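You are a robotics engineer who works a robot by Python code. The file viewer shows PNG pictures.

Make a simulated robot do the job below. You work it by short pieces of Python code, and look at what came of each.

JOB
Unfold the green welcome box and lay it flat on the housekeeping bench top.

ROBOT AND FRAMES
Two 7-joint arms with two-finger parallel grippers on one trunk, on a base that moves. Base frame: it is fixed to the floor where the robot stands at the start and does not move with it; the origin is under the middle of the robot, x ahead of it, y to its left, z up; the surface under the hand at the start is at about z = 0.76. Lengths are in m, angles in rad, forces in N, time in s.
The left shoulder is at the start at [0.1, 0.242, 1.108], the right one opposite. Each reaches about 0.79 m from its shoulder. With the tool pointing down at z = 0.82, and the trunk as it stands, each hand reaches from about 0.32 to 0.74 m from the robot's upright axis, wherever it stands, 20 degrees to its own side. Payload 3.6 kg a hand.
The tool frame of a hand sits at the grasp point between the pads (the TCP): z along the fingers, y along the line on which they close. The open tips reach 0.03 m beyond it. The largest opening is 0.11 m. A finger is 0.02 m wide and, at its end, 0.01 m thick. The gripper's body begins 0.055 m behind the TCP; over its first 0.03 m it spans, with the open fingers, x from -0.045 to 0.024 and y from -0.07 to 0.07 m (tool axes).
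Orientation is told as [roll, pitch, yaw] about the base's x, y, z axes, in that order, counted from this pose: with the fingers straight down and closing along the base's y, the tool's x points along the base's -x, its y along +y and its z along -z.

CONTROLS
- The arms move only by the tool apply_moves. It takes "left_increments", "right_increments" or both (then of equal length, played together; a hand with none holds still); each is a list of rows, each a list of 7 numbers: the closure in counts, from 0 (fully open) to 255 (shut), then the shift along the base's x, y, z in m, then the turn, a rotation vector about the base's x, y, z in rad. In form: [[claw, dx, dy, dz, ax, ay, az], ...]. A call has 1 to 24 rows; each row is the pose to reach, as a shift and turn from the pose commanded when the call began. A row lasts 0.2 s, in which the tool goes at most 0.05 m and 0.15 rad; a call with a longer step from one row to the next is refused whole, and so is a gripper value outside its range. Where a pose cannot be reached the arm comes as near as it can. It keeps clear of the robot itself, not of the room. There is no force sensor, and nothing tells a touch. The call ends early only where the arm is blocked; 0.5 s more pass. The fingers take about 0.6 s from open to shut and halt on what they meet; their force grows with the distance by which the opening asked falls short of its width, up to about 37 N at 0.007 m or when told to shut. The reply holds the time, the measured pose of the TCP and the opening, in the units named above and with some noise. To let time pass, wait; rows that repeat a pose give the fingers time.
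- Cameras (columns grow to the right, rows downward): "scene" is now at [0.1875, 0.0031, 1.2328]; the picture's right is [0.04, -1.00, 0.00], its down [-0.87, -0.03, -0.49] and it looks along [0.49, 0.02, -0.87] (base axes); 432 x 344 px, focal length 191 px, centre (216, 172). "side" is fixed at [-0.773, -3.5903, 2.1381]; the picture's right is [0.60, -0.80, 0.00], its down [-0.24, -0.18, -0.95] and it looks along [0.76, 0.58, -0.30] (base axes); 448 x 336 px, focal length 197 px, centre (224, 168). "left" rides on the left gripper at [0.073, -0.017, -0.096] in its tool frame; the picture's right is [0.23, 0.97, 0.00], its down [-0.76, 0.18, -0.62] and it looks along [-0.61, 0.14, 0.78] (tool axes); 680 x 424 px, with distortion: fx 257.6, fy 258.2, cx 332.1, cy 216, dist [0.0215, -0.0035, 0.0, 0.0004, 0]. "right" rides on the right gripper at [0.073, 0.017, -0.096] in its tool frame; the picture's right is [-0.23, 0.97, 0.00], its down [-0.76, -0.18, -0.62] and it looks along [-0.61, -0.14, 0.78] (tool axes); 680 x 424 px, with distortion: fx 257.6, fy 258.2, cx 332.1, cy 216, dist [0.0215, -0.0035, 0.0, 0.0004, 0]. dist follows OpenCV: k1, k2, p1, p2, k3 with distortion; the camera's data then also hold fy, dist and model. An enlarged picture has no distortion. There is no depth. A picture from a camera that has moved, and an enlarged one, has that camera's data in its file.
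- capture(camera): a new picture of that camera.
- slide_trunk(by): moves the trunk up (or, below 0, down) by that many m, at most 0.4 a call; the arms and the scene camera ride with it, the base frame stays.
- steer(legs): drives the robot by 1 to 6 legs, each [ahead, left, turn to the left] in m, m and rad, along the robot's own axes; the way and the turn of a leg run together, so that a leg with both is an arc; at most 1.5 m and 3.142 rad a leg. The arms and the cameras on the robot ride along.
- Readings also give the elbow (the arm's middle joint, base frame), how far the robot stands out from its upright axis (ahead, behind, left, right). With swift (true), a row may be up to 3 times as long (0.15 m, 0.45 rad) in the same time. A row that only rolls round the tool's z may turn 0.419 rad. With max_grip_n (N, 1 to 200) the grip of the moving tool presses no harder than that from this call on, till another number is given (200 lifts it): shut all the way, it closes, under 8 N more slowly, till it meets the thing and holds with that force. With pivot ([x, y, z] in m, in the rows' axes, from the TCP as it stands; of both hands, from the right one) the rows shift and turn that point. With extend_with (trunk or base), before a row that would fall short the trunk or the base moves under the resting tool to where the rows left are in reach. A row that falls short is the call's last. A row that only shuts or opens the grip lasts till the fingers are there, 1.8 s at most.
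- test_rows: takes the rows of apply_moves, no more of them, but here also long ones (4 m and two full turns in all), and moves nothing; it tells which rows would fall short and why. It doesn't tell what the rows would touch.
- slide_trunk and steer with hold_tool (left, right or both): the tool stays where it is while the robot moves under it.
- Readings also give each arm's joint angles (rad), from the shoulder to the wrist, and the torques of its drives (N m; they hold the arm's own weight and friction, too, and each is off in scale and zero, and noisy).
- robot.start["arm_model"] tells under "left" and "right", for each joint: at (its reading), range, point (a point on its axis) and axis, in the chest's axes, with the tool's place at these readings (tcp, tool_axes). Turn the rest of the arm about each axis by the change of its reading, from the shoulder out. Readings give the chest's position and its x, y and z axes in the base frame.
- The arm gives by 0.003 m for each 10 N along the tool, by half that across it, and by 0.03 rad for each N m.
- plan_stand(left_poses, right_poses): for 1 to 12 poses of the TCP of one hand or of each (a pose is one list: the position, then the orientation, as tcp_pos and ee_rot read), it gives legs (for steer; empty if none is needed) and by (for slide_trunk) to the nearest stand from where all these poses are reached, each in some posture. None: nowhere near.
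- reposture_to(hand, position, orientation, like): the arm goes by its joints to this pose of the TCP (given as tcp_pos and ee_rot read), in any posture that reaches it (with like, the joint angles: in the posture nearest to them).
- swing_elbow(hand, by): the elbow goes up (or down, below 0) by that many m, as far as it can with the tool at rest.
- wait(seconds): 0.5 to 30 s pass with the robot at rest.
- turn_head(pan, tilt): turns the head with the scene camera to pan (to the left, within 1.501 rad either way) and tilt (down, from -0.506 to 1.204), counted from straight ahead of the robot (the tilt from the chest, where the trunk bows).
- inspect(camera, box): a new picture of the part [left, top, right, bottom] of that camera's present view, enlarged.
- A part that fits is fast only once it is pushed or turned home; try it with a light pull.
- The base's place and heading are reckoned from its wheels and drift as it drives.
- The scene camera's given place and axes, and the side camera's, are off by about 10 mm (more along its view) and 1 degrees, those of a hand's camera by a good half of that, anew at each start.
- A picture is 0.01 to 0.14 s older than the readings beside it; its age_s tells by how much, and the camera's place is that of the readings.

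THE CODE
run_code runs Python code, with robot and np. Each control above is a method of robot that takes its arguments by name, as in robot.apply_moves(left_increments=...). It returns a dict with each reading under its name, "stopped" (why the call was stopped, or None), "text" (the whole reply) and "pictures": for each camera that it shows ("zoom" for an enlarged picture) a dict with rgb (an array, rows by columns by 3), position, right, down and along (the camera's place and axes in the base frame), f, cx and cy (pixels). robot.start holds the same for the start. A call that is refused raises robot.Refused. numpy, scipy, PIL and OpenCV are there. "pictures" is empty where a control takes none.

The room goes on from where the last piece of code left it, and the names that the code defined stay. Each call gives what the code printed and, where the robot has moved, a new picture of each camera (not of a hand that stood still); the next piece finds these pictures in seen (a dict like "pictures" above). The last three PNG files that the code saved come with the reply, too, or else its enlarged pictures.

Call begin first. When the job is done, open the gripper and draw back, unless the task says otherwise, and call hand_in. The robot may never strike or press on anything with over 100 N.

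Request:
begin()

```text
The code runs in /workdir/runs/start0.
time: 0.0
left_tcp_pos: [0.3477, 0.4523, 0.9689]
left_ee_rot: [-0.001, -0.001, 0.002]
left_grip_width: 0.1099
left_joint angles: [0.511, 2.105, -0.456, 2.185, 2.344, -1.41, 0.745]
left_joint torques: [3.7, 7.42, 6.38, -4.0, -0.23, -0.05, 0.13]
left_elbow: [0.0807, 0.5181, 1.2574]
right_tcp_pos: [0.3458, 0.0415, 1.0086]
right_ee_rot: [0.001, 0.002, 0.0]
right_grip_width: 0.1098
right_joint angles: [2.089, 0.096, -1.518, 1.948, -1.861, 1.864, -1.881]
right_joint torques: [18.23, 0.67, 7.2, -2.5, 0.02, 0.27, 0.18]
right_elbow: [0.3994, -0.2451, 1.2012]
trunk travel left (down, up): [-0.225, 0.538]
robot x, y, heading: [0.0, 0.0025, 0.0]
stands out: [0.468, 0.278, 0.59, 0.307]
chest position: [0.0807, -0.0002, 1.1128]
chest axes: [[0.9748, 0.0, -0.2233], [0.0, 1.0, -0.0002], [0.2233, 0.0002, 0.9748]]
head pan, tilt: [0.038, 1.054]
at 0 s; pictures: scene, right, left, side
```

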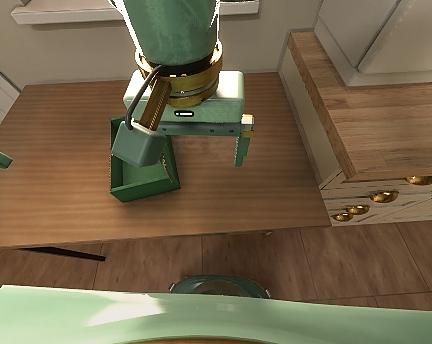

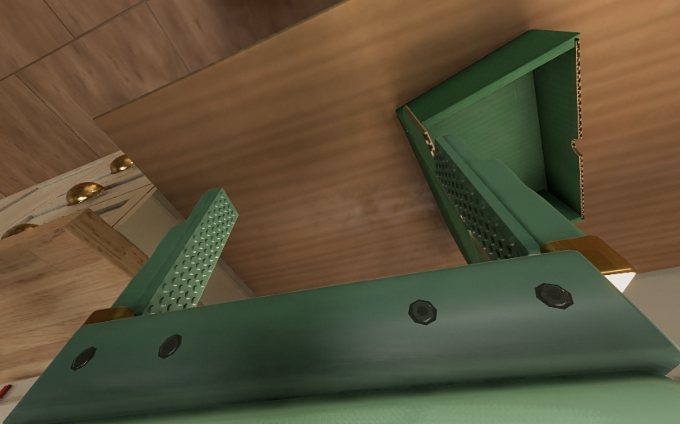

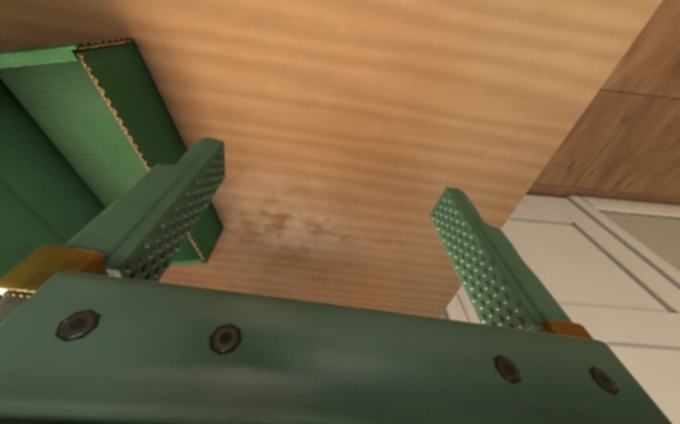

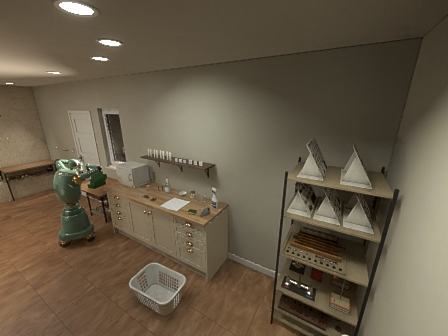

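```python
print(robot.start.keys())
for k,v in robot.start['pictures'].items():
    print(k,{a:b for a,b in v.items() if a!='rgb'})
print(robot.start['arm_model'])
robot.inspect(camera='scene',box=[80,90,220,220])
robot.inspect(camera='right',box=[380,10,620,280])
robot.inspect(camera='left',box=[0,20,260,300])
```

```text
dict_keys(['stopped', 'text', 'time', 'left_tcp_pos', 'left_ee_rot', 'left_grip_width', 'left_joint angles', 'left_joint torques', 'left_elbow', 'right_tcp_pos', 'right_ee_rot', 'right_grip_width', 'right_joint angles', 'right_joint torques', 'right_elbow', 'trunk travel left (down, up)', 'robot x, y, heading', 'stands out', 'chest position', 'chest axes', 'head pan, tilt', 'pictures', 'arm_model'])
scene {'position': array([0.1875, 0.0031, 1.2328]), 'right': array([ 3.870e-02, -9.993e-01,  2.000e-04]), 'down': array([-0.8694, -0.0338, -0.493 ]), 'along': array([ 0.4926,  0.0189, -0.8701]), 'f': 191.0, 'cx': 216.0, 'cy': 172.0, 'age_s': 0.107}
right {'position': array([0.2732, 0.0588, 1.1038]), 'right': array([2.279e-01, 9.737e-01, 5.000e-04]), 'down': array([ 0.7611, -0.1786,  0.6235]), 'along': array([ 0.6072, -0.1418, -0.7818]), 'f': 257.6, 'cx': 332.1, 'cy': 216.0, 'fy': 258.2, 'dist': array([ 0.0215, -0.0035,  0.    ,  0.0004,  0.    ]), 'model': 'radial', 'age_s': 0.105}
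left {'position': array([0.2762, 0.4336, 1.0645]), 'right': array([-0.2273,  0.9739,  0.0012]), 'down': array([0.7626, 0.1772, 0.6221]), 'along': array([ 0.6056,  0.1424, -0.7829]), 'f': 257.6, 'cx': 332.1, 'cy': 216.0, 'fy': 258.2, 'dist': array([ 0.0215, -0.0035,  0.    ,  0.0004,  0.    ]), 'model': 'radial', 'age_s': 0.094}
side {'position': array([-0.773 , -3.5903,  2.1381]), 'right': array([ 0.6035, -0.7973,  0.    ]), 'down': array([-0.2412, -0.1826, -0.9532]), 'along': array([ 0.76  ,  0.5752, -0.3025]), 'f': 196.7, 'cx': 224.0, 'cy': 168.0, 'age_s': 0.114}
{'left': {'at': [0.51121, 2.10504, -0.45483, 2.18445, 2.3438, -1.40988, 0.74578], 'range': [[-1.15192, 2.96706], [-0.40143, 2.56563], [-2.56563, 2.56563], [0.03491, 2.51327], [-2.86234, 2.86234], [-2.86234, 2.86234], [-3.00197, 3.00197]], 'point': [[0.0194, 0.1734, 0.0002], [0.0194, 0.2415, 0.0002], [-0.004, 0.322, 0.0418], [-0.0302, 0.5165, 0.142], [0.0663, 0.5119, 0.1392], [0.2495, 0.4507, 0.1067], [0.2618, 0.4507, 0.0531]], 'axis': [[0.0, -1.0, -0.0002], [0.8719, -0.0001, 0.4896], [0.2493, -0.8606, -0.4441], [-0.0045, 0.4576, -0.8891], [-0.9353, 0.3127, 0.1656], [-0.6844, -0.6362, 0.3561], [-0.2234, -0.0004, 0.9747]], 'slides': [False, False, False, False, False, False, False], 'tcp': [0.2919, 0.4508, -0.0785], 'tool_axes': [[-0.9747, 0.0001, -0.2234], [0.0, 1.0, 0.0004], [0.2234, 0.0004, -0.9747]]}, 'right': {'at': [2.08968, 0.09652, -1.51791, 1.94761, -1.86104, 1.86419, -1.88077], 'range': [[-1.15192, 2.96706], [-0.40143, 2.56563], [-2.56563, 2.56563], [0.03491, 2.51327], [-2.86234, 2.86234], [-2.86234, 2.86234], [-3.00197, 3.00197]], 'point': [[0.0194, -0.1739, 0.0001], [0.0194, -0.242, 0.0001], [0.1003, -0.251, 0.0464], [0.2907, -0.243, 0.157], [0.2903, -0.1465, 0.1627], [0.2385, 0.0414, 0.1442], [0.2507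, 0.0414, 0.0905]], 'axis': [[0.0, -1.0, -0.0002], [0.4963, 0.0002, -0.8682], [0.8641, -0.0964, 0.4939], [-0.5, -0.0528, 0.8644], [-0.2647, 0.9597, -0.0945], [-0.6926, 0.264, -0.6712], [0.2227, 0.0001, -0.9749]], 'slides': [False, False, False, False, False, False, False], 'tcp': [0.2808, 0.0414, -0.0411], 'tool_axes': [[-0.9749, -0.0002, -0.2227], [-0.0002, 1.0, 0.0001], [0.2227, 0.0001, -0.9749]]}}
at 0 s; pictures: 002_zoom.png, 003_zoom.png, 004_zoom.png
```

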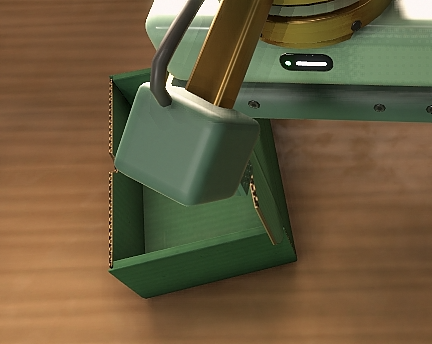

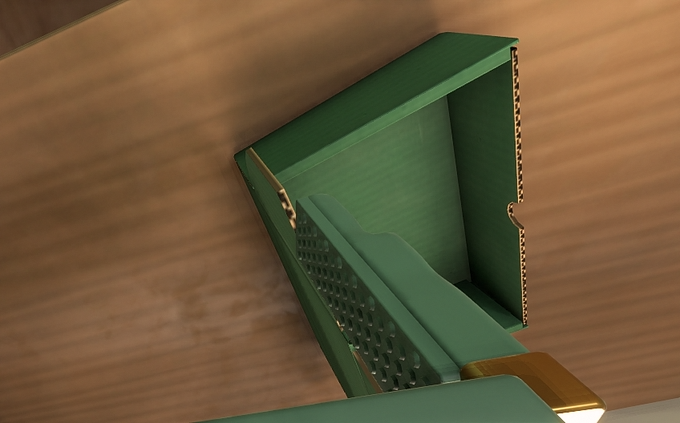

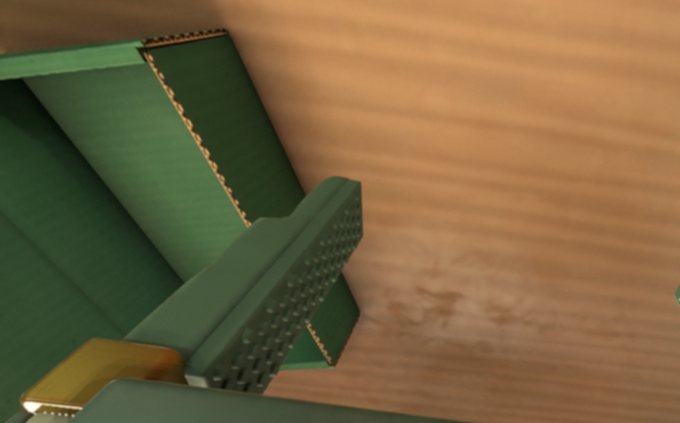

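```python
from scipy.spatial.transform import Rotation as Rot
from PIL import Image, ImageDraw
import cv2
np.set_printoptions(precision=4,suppress=True,linewidth=150)
rows=[[0,0,0,0.04,0,0,0],[0,0,-0.02,0.07,0,0,0]]+[[0,0.0,-0.02-0.04*i,0.07,0,0,0] for i in range(1,7)]
r=robot.apply_moves(right_increments=rows)
print(r['text'])
z=robot.inspect(camera='scene',box=[80,60,240,220])
```

```text
time: 2.1
left_tcp_pos: [0.3475, 0.4524, 0.9691]
left_ee_rot: [-0.001, -0.001, 0.002]
left_grip_width: 0.1099
left_joint angles: [0.511, 2.105, -0.456, 2.183, 2.346, -1.41, 0.744]
left_joint torques: [3.46, 7.96, 6.49, -3.66, -0.31, -0.05, 0.15]
left_elbow: [0.0807, 0.5181, 1.2574]
right_tcp_pos: [0.3438, -0.2164, 1.0816]
right_ee_rot: [0.005, -0.001, 0.001]
right_grip_width: 0.1098
right_joint angles: [2.33, 1.0, -1.508, 2.316, -1.751, 2.154, -2.515]
right_joint torques: [13.98, -4.24, 5.43, -3.31, -0.03, 0.34, 0.17]
right_elbow: [0.2657, -0.4898, 1.2092]
right joints allow a turn about the tool's z of: [5.76, -0.524]
trunk travel left (down, up): [-0.225, 0.538]
robot x, y, heading: [0.0, 0.0025, 0.0]
stands out: [0.407, 0.278, 0.59, 0.551]
chest position: [0.0806, -0.0003, 1.1128]
chest axes: [[0.9748, 0.0001, -0.2232], [-0.0001, 1.0, -0.0001], [0.2232, 0.0002, 0.9748]]
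head pan, tilt: [0.038, 1.054]
at 2 s; pictures: scene, right, side, 006_zoom.png
```

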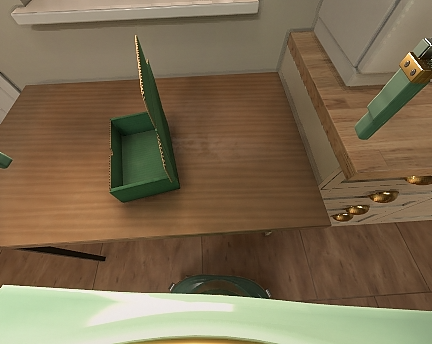

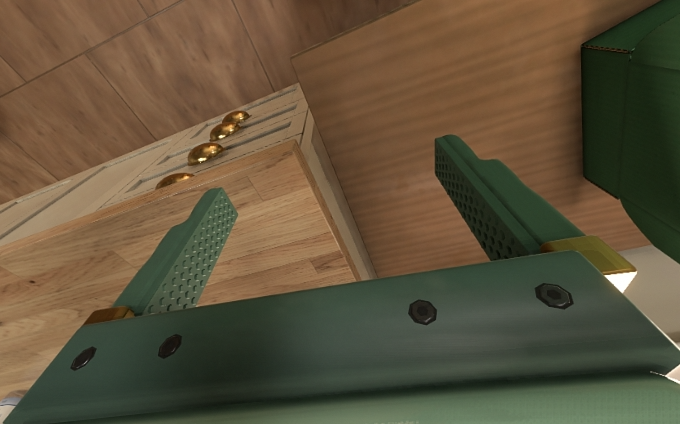

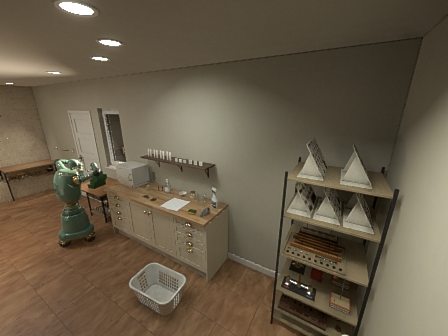

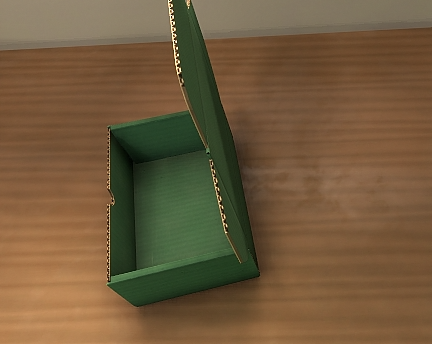

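```python
import os
def save(p,name,scale=1):
    im=Image.fromarray(p['rgb'] if isinstance(p,dict) else p)
    if scale!=1: im=im.resize((int(im.width*scale),int(im.height*scale)),Image.LANCZOS)
    im.save(name)
z1=robot.inspect(camera='scene',box=[100,140,190,210])['pictures']['zoom']
z2=robot.inspect(camera='scene',box=[100,90,190,160])['pictures']['zoom']
z3=robot.inspect(camera='scene',box=[100,25,190,100])['pictures']['zoom']
save(z1,'a.png',2);save(z2,'b.png',2);save(z3,'c.png',2)
print({a:b for a,b in z1.items() if a!='rgb'})
```

```text
{'position': array([0.1874, 0.003 , 1.2328]), 'right': array([ 0.0388, -0.9992,  0.0001]), 'down': array([-0.8694, -0.0338, -0.493 ]), 'along': array([ 0.4927,  0.019 , -0.87  ]), 'f': 917.0, 'cx': 556.8, 'cy': 157.6, 'age_s': 0.103}
at 2 s; pictures: a.png, b.png, c.png
```

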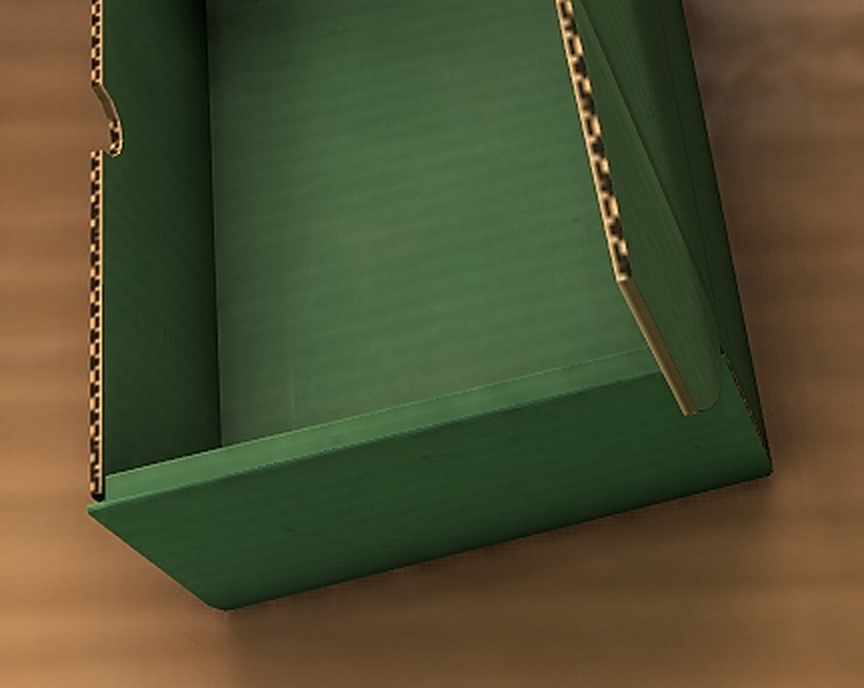

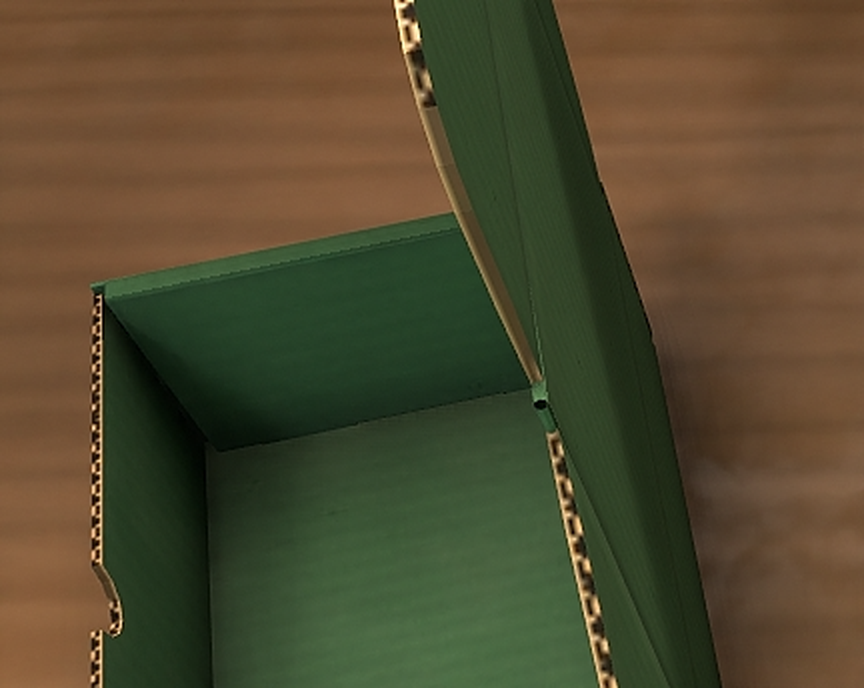

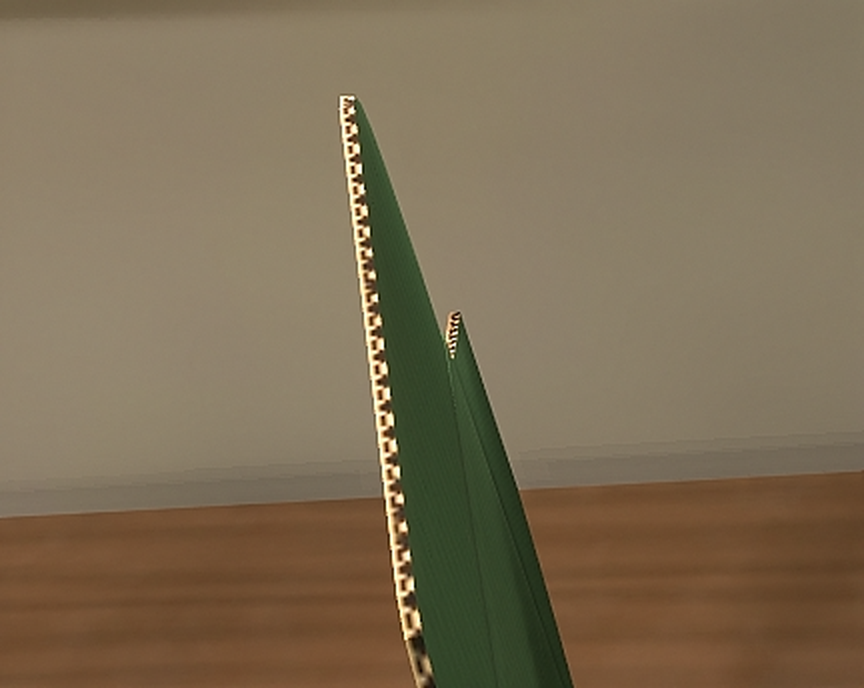

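```python
R0=np.diag([-1.,1,-1])
def RM(rpy): return Rot.from_euler('xyz',rpy).as_matrix()@R0
def RPY(R): return Rot.from_matrix(R@R0.T).as_euler('xyz')
def ray(p,uv):
    u,v=uv
    if p.get('dist') is not None:
        K=np.array([[p['f'],0,p['cx']],[0,p.get('fy',p['f']),p['cy']],[0,0,1]])
        x,y=cv2.undistortPoints(np.array([[[u,v]]],float),K,np.array(p['dist']))[0,0]
    else:
        x=(u-p['cx'])/p['f'];y=(v-p['cy'])/p.get('fy',p['f'])
    d=x*p['right']+y*p['down']+p['along']
    return np.array(p['position']),d/np.linalg.norm(d)
def onz(p,uv,z):
    o,d=ray(p,uv); return o+d*(z-o[2])/d[2]
def onplane(p,uv,P,n):
    o,d=ray(p,uv); return o+d*np.dot(P-o,n)/np.dot(d,n)
def proj(p,P):
    q=np.array(P)-p['position'];x=q@p['right']/(q@p['along']);y=q@p['down']/(q@p['along'])
    if p.get('dist') is not None:
        k1,k2,p1,p2,k3=p['dist'];r2=x*x+y*y;s=1+k1*r2+k2*r2*r2+k3*r2**3
        x,y=x*s+2*p1*x*y+p2*(r2+2*x*x),y*s+p1*(r2+2*y*y)+2*p2*x*y
    return np.array([p['cx']+p['f']*x,p['cy']+p.get('fy',p['f'])*y])
def tri(obs):
    A=np.zeros((3,3));b=np.zeros(3);rs=[]
    for p,uv in obs:
        o,d=ray(p,uv);M=np.eye(3)-np.outer(d,d);A+=M;b+=M@o;rs.append((o,M))
    X=np.linalg.solve(A,b)
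    return X,[round(float(np.linalg.norm(M@(X-o))),4) for o,M in rs]
sc=seen['scene']
print('bottom near-left',onz(z1,(226/2,610/2),.76),'near-right',onz(z1,(773/2,472/2),.76))
print('inner far-left',onz(z2,(208/2,450/2),.763))
for uv in [(0,247),(330,226),(278,72),(25,85),(0,125)]: print(uv,onz(sc,uv,.76))
S=robot.start['pictures']
print(tri([(z1,(88/2,510/2)),(S['right'],(580,33)),(S['left'],(76,46))]))
print(tri([(z1,(226/2,610/2)),(S['right'],(530,30)),(S['left'],(133,39))]))
print(tri([(z2,(92/2,287/2)),(S['right'],(584,218)),(S['left'],(206,263))]))
print(tri([(z1,(773/2,472/2)),(S['right'],(396,110)),(seen['right'],(582,44))]))
```

```text
bottom near-left [0.3538 0.2506 0.76  ] near-right [0.4005 0.1075 0.76  ]
inner far-left [0.5725 0.3166 0.763 ]
(0, 247) [0.2352 0.5078 0.76  ]
(330, 226) [ 0.3139 -0.2719  0.76  ]
(278, 72) [ 0.9296 -0.2193  0.76  ]
(25, 85) [0.8099 0.76   0.76  ]
(0, 125) [0.6059 0.7337 0.76  ]
(array([0.3433, 0.2538, 0.8355]), [0.008, 0.0059, 0.0025])
(array([0.3448, 0.2531, 0.765 ]), [0.0089, 0.0065, 0.0029])
(array([0.5703, 0.3294, 0.8326]), [0.0091, 0.0089, 0.0011])
(array([0.3851, 0.1071, 0.7792]), [0.0075, 0.0056, 0.005])
at 2 s; pictures: none, as the robot has not moved
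```

```python
last=r
grip={'left':0,'right':0}
cmd={}
def sync(h=None):
    for k in ([h] if h else ['left','right']):
        cmd[k]=(np.array(last[k+'_tcp_pos'],float),RM(last[k+'_ee_rot']))
sync()
def status(r,hands=('left','right')):
    s='t=%.1f stopped=%s'%(r['time'],r['stopped'])
    for h in hands:
        s+='\n %s pos %s rpy %s w %.4f err %s'%(h,np.array(r[h+'_tcp_pos']),np.array(r[h+'_ee_rot']),r[h+'_grip_width'],np.array(r[h+'_tcp_pos'])-cmd[h][0])
    print(s)
def interp(h,wps,step=0.04,astep=0.12):
    # wps: list of (pos,R,grip)
    p,R=cmd[h];out=[];g=grip[h]
    for w in wps:
        p1=p if w[0] is None else np.array(w[0],float);R1=R if w[1] is None else w[1]
        if len(w)>2 and w[2] is not None: g=w[2]
        rv=Rot.from_matrix(R1@R.T).as_rotvec()
        n=max(1,int(np.ceil(np.linalg.norm(p1-p)/step-1e-6)),int(np.ceil(np.linalg.norm(rv)/astep-1e-6)))
        for i in range(1,n+1):
            out.append((p+(p1-p)*i/n,Rot.from_rotvec(rv*i/n).as_matrix()@R,g))
        p,R=p1,R1
    return out
def torows(h,seq):
    p0,Rr=cmd[h]
    return [[int(round(g))]+[float(x) for x in (p-p0)]+[float(x) for x in Rot.from_matrix(R@Rr.T).as_rotvec()] for p,R,g in seq]
def play(seqs,quiet=False,**kw):
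    global last
    n=max(len(s) for s in seqs.values())
    seqs={h:s+[s[-1]]*(n-len(s)) for h,s in seqs.items()}
    i=0
    while i<n:
        j=min(n,i+24)
        # keep total turn per call under ~2.8 rad
        args={h+'_increments':torows(h,s[i:j]) for h,s in seqs.items()}
        last=robot.apply_moves(**args,**kw)
        for h,s in seqs.items():
            cmd[h]=(s[j-1][0],s[j-1][1]);grip[h]=s[j-1][2]
        short=[h for h in seqs if np.linalg.norm(np.array(last[h+'_tcp_pos'])-cmd[h][0])>0.015]
        if last['stopped'] or short or 'short' in last['text']:
            print('!!',last['text']);status(last,seqs.keys())
            for h in seqs: sync(h)
            return False
        i=j
    if not quiet: status(last,seqs.keys())
    return True
def go(h,wps,step=0.04,astep=0.12,**kw):
    return play({h:interp(h,wps,step,astep)},**kw)
def test(h,wps):
    seq=[(np.array(w[0],float),w[1],0) for w in wps]
    t=robot.test_rows(**{h+'_increments':torows(h,seq)})
    print(t['text']);return t
def cap(c): return robot.capture(camera=c)['pictures'][c]
def zoom(c,box): return robot.inspect(camera=c,box=[int(b) for b in box])['pictures']['zoom']
test('left',[([0.42,0.45,1.05],RM([0,0,0])),([0.42,0.42,1.05],RM([0,0,-1.2]))])
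test('right',[([0.40,-0.1,1.1],RM([0,0,0])),([0.45,-0.1,1.1],RM([0,0,1.7]))])
```

```text
every row is in reach
right hand would fall short: row 2 (row 2: joint 7 at its end (1 is at the shoulder); short by 0.032 m and 1.1 rad; another posture of the arm reaches the last pose; with extend_with the robot looks for a place from which the rows are in reach)
at 2 s; pictures: scene, side
```

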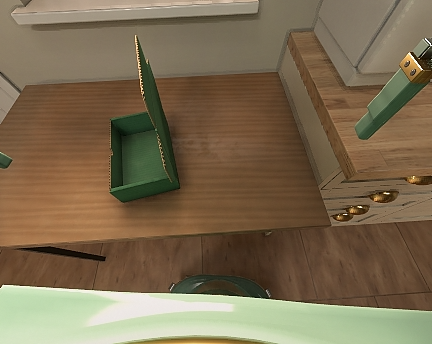

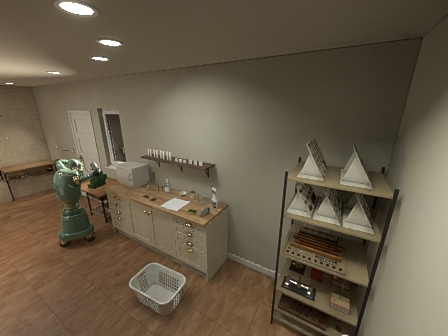

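```python
go('left',[([0.40,0.46,1.03],RM([0,0,0])),([0.40,0.42,1.0],RM([0,-0.4,-1.27]))])
L1=cap('left')
```

```text
t=5.7 stopped=None
 left pos [0.4    0.4191 1.0002] rpy [ 0.002 -0.4   -1.27 ] w 0.1099 err [ 0.     -0.0009  0.0002]
at 6 s; pictures: scene, left, side
```

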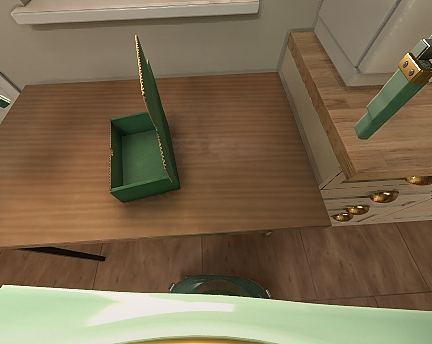

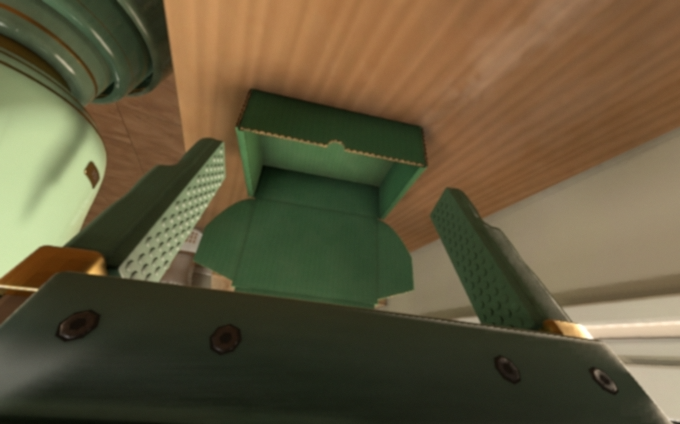

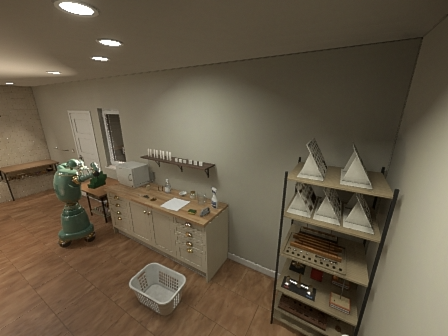

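```python
LZ1=zoom('left',[180,70,450,320]);save(LZ1,'a.png',1.5)
go('left',[([0.47,0.33,0.96],RM([0,0,-0.5]))])
L2=cap('left')
LZ2=zoom('left',[60,0,460,280]);save(LZ2,'b.png',1.5)
```

```text
t=7.8 stopped=None
 left pos [0.4714 0.328  0.9596] rpy [ 0.004 -0.001 -0.496] w 0.1099 err [ 0.0014 -0.002  -0.0004]
at 8 s; pictures: scene, left, side, a.png, b.png
```

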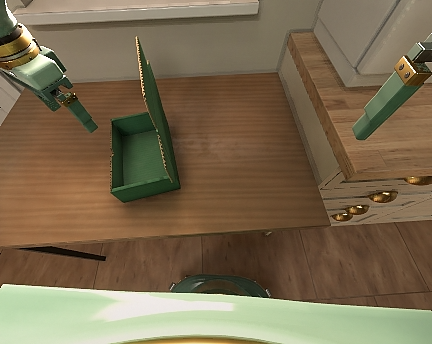

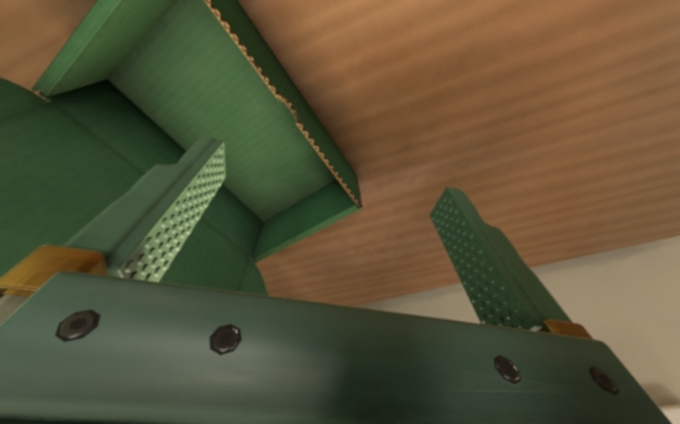

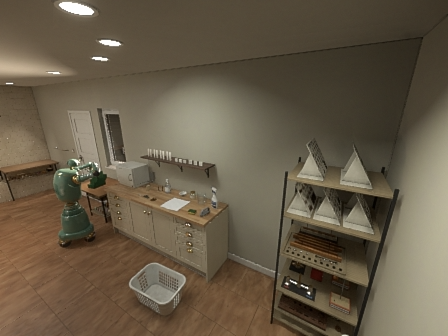

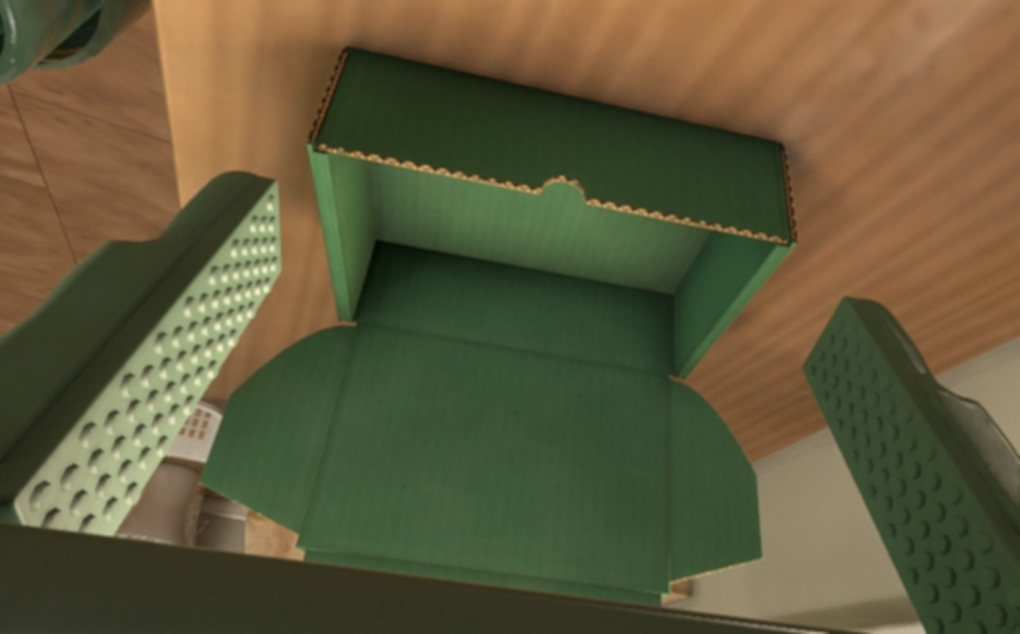

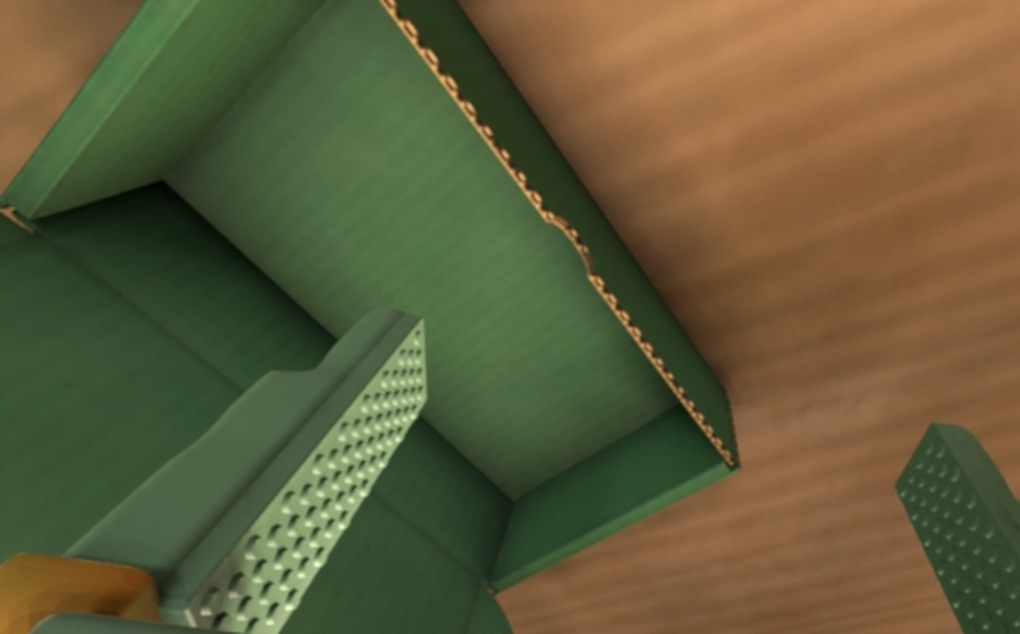

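```python
def enh(p,name,scale=2,gam=0.6):
    a=p['rgb'].astype(float)/255
    a=(a/np.percentile(a,99.5)).clip(0,1)**gam
    save((a*255).astype(np.uint8),name,scale)
enh(zoom('scene',[108,108,168,156]),'a.png',2.5)
enh(zoom('left',[240,150,380,270]),'b.png',1.5)
enh(zoom('left',[20,0,200,110]),'c.png',1.5)
```

```text
at 8 s; pictures: a.png, b.png, c.png
```

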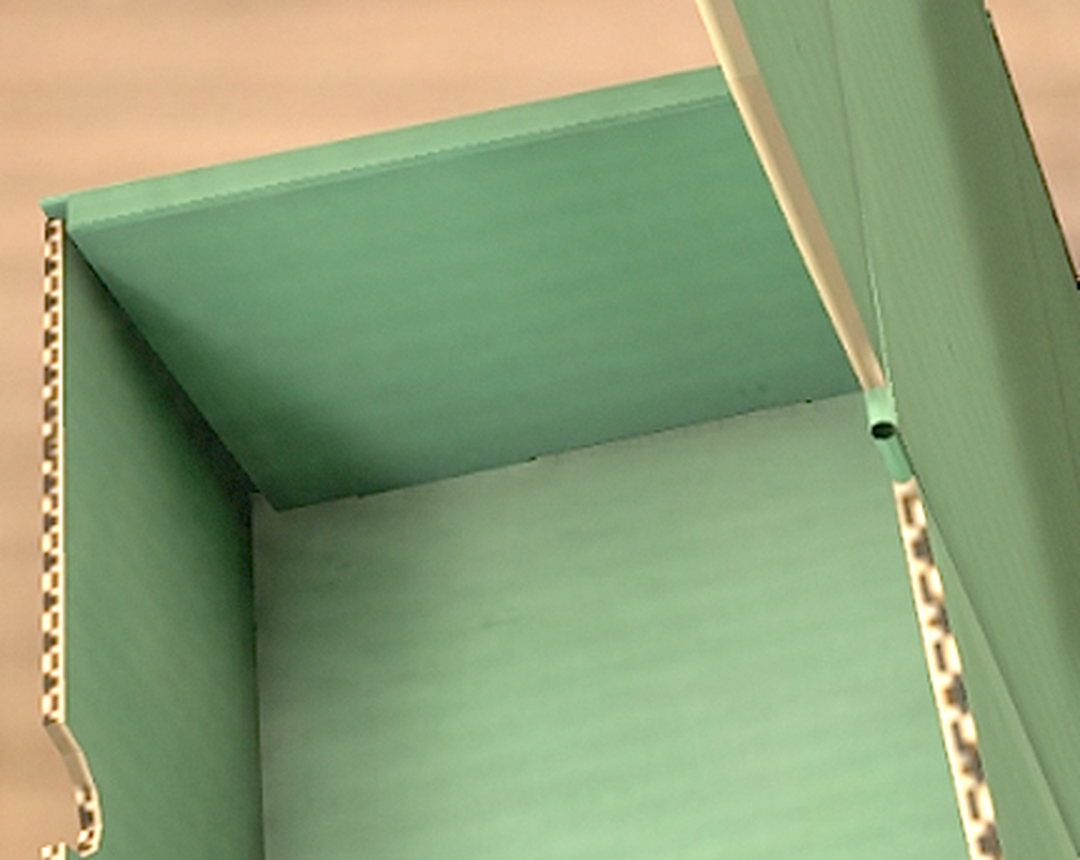

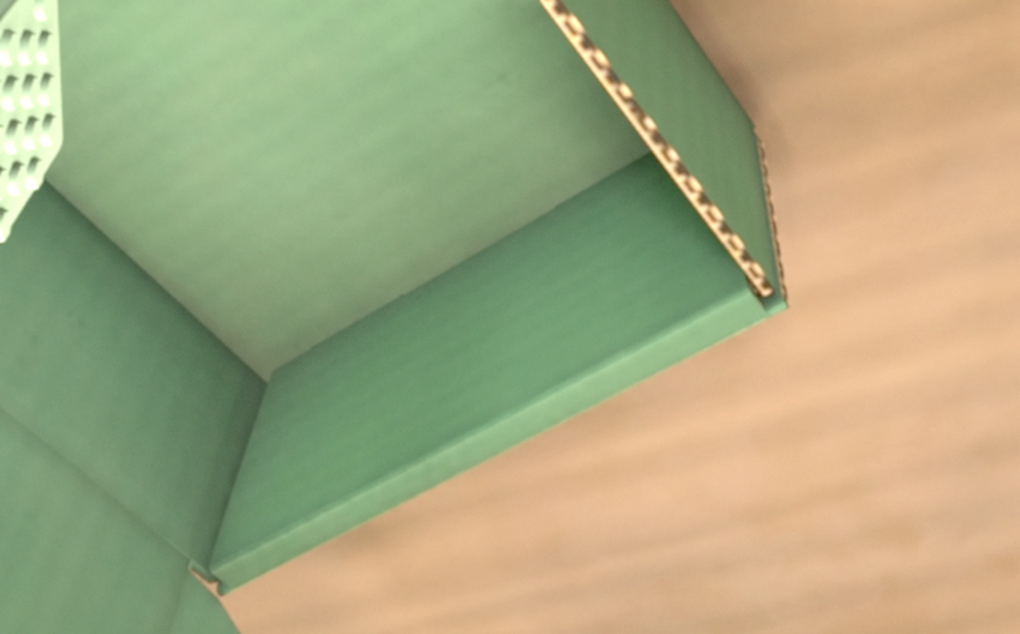

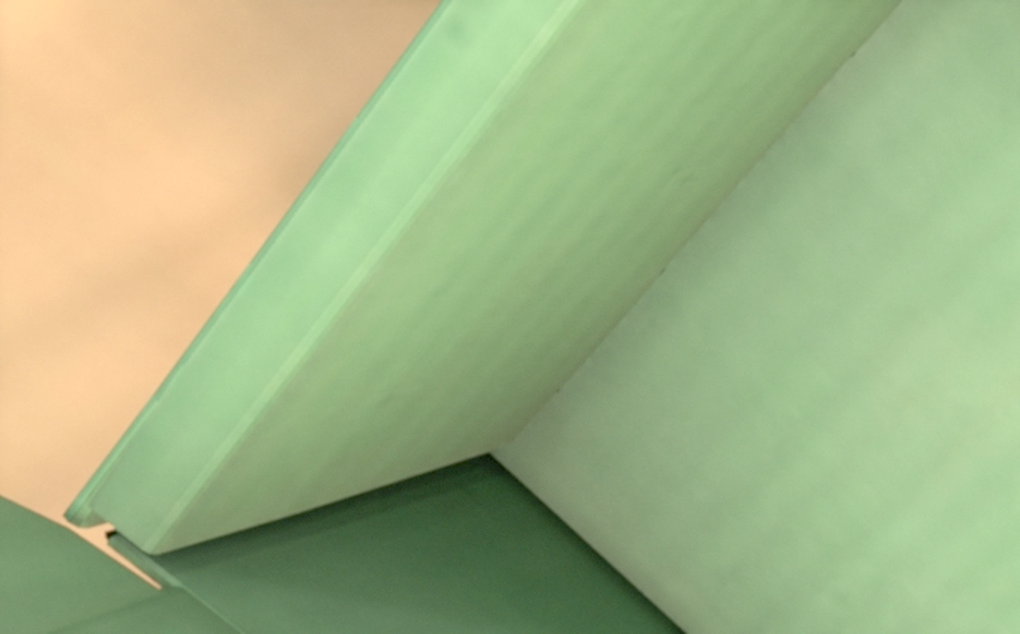

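```python
r=robot.capture(camera='left');p=r['pictures']['left']
print(r.keys())
def pose(r,h): return np.array(r[h+'_tcp_pos']),RM(r[h+'_ee_rot'])
for h in ['left','right']:
    r=robot.capture(camera=h);p=r['pictures'][h]
    P,R=pose(last,h)
    print(h,R.T@(p['position']-P),R.T@p['right'],R.T@p['down'],R.T@p['along'])
    for sy in (-1,1):
        for sx in (1,-1): print(sx,sy,proj(p,P+R@np.array([sx*.01,sy*.055,.03])))
a=zoom('left',[180,120,260,200]);b=zoom('left',[410,170,490,250]);c=zoom('right',[180,170,260,250]);d=zoom('right',[410,120,490,200])
FZ=[a,b,c,d]
print(a['rgb'].shape,{k:v for k,v in a.items() if k!='rgb'})
save(np.hstack([a['rgb'],b['rgb']]),'a.png');save(np.hstack([c['rgb'],d['rgb']]),'b.png')
```

```text
dict_keys(['stopped', 'text', 'taken', 'pictures'])
left [ 0.0724 -0.0165 -0.0962] [0.2263 0.9741 0.0006] [-0.7623  0.1773 -0.6224] [-0.6064  0.1403  0.7827]
1 -1 [230.5754 141.2026]
-1 -1 [231.1123 175.1627]
1 1 [430.2178 183.605 ]
-1 1 [415.2539 210.9643]
right [ 0.0708  0.0177 -0.0944] [-0.2264  0.974  -0.0023] [-0.762  -0.1787 -0.6224] [-0.6065 -0.1392  0.7827]
1 -1 [229.4244 183.5327]
-1 -1 [244.9563 211.2793]
1 1 [431.9698 140.0864]
-1 1 [431.5691 174.6709]
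(423, 680, 3) {'position': array([0.3996, 0.3476, 1.0557]), 'right': array([0.2646, 0.9644, 0.0031]), 'down': array([ 0.7531, -0.2087,  0.6239]), 'along': array([ 0.6023, -0.1628, -0.7815]), 'f': 1372.0, 'cx': 933.5, 'cy': 508.0, 'age_s': 0.108}
at 8 s; pictures: a.png, b.png
```

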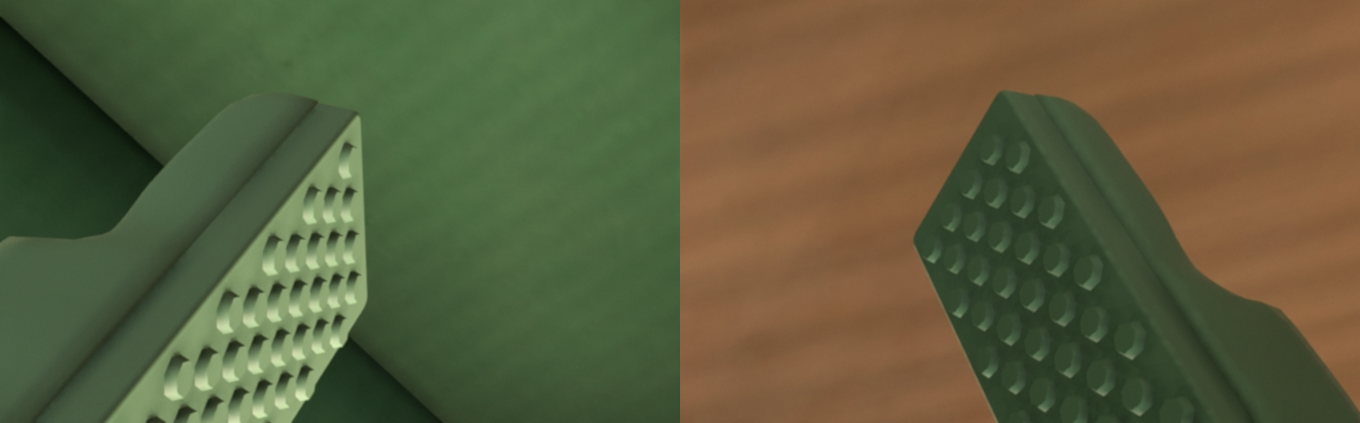

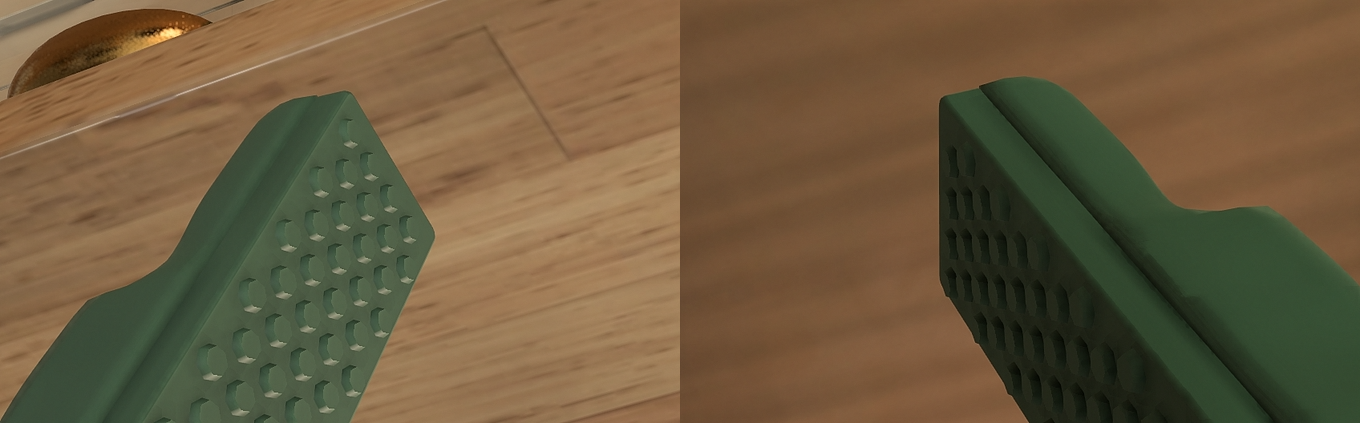

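```python
V={}
def view(h,name):
    p=cap(h);p['pose']=pose(last,h);p['hand']=h;V[name]=p;return p
def zv(h,name,box,file=None,scale=1.5):
    p=zoom(h,box);p['hand']=h;V[name]=p
    if file: save(p,file,scale)
    return p
for n,p in [('LZ1',LZ1),('LZ2',LZ2)]: p['hand']='left';V[n]=p
for n,p in [('z1',z1),('z2',z2)]: p['hand']='scene';V[n]=p
def boxzoom(h,name,file,pts,margin=12,scale=1.5):
    p=cap(h);uv=np.array([proj(p,P) for P in pts])
    W,H=(432,344) if h=='scene' else (680,424)
    b=[max(0,uv[:,0].min()-margin),max(0,uv[:,1].min()-margin),min(W,uv[:,0].max()+margin),min(H,uv[:,1].max()+margin)]
    return zv(h,name,b,file,scale)
cor=[[x,y,z] for x,y in [(.345,.253),(.57,.328),(.395,.107),(.618,.18)] for z in (.76,.84)]
go('left',[([0.45,0.38,1.0],RM([0,0,-0.5])),([0.58,0.42,0.98],RM([0,-0.3,-2.0]))])
boxzoom('left','LZ3','a.png',cor)
go('left',[([0.45,0.36,0.93],RM([0,-0.45,-1.27]))])
boxzoom('left','LZ4','b.png',cor)
go('left',[([0.38,0.36,1.0],RM([0,-0.45,-0.6])),([0.37,0.31,1.0],RM([-0.2,-0.45,0.0]))])
boxzoom('left','LZ5','c.png',cor)
```

```text
t=11.2 stopped=None
 left pos [0.5795 0.417  0.9796] rpy [ 0.002 -0.304 -2.005] w 0.1099 err [-0.0005 -0.003  -0.0004]
t=13.1 stopped=None
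 left pos [0.4489 0.3575 0.9284] rpy [ 0.006 -0.448 -1.274] w 0.1099 err [-0.0011 -0.0025 -0.0016]
!! time: 15.6
left_tcp_pos: [0.3734, 0.3263, 1.0011]
left_ee_rot: [-0.13, -0.46, -0.205]
left_grip_width: 0.1099
left_joint angles: [1.127, 1.805, -0.677, 2.513, 2.079, -1.337, 0.949]
left_joint torques: [2.78, 4.58, 5.87, -3.06, -0.44, 0.29, 0.15]
left_elbow: [0.0734, 0.549, 1.1544]
left hand out of reach, approached as far as the arm can: row 10 (row 10: joint 4 at its end (1 is at the shoulder); short by 0.008 m and 0.07 rad)
right_tcp_pos: [0.3454, -0.2147, 1.0805]
right_ee_rot: [-0.001, 0.002, -0.001]
right_grip_width: 0.1098
right_joint angles: [2.34, 0.993, -1.506, 2.313, -1.749, 2.166, -2.519]
right_joint torques: [13.06, -3.87, 5.43, -3.11, 0.04, 0.23, 0.16]
right_elbow: [0.269, -0.4878, 1.2068]
left joints allow a turn about the tool's z of: [4.014, -2.967]
trunk travel left (down, up): [-0.225, 0.538]
robot x, y, heading: [0.0, 0.0025, 0.0]
stands out: [0.412, 0.278, 0.622, 0.55]
chest position: [0.0818, 0.0, 1.1093]
chest axes: [[0.974, 0.0, -0.2266], [0.0, 1.0, -0.0001], [0.2266, 0.0001, 0.974]]
head pan, tilt: [0.038, 1.054]
t=15.6 stopped=None
 left pos [0.3734 0.3263 1.0011] rpy [-0.13  -0.46  -0.205] w 0.1099 err [0.0034 0.0163 0.0011]
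at 16 s; pictures: scene, left, side, a.png, b.png, c.png
```

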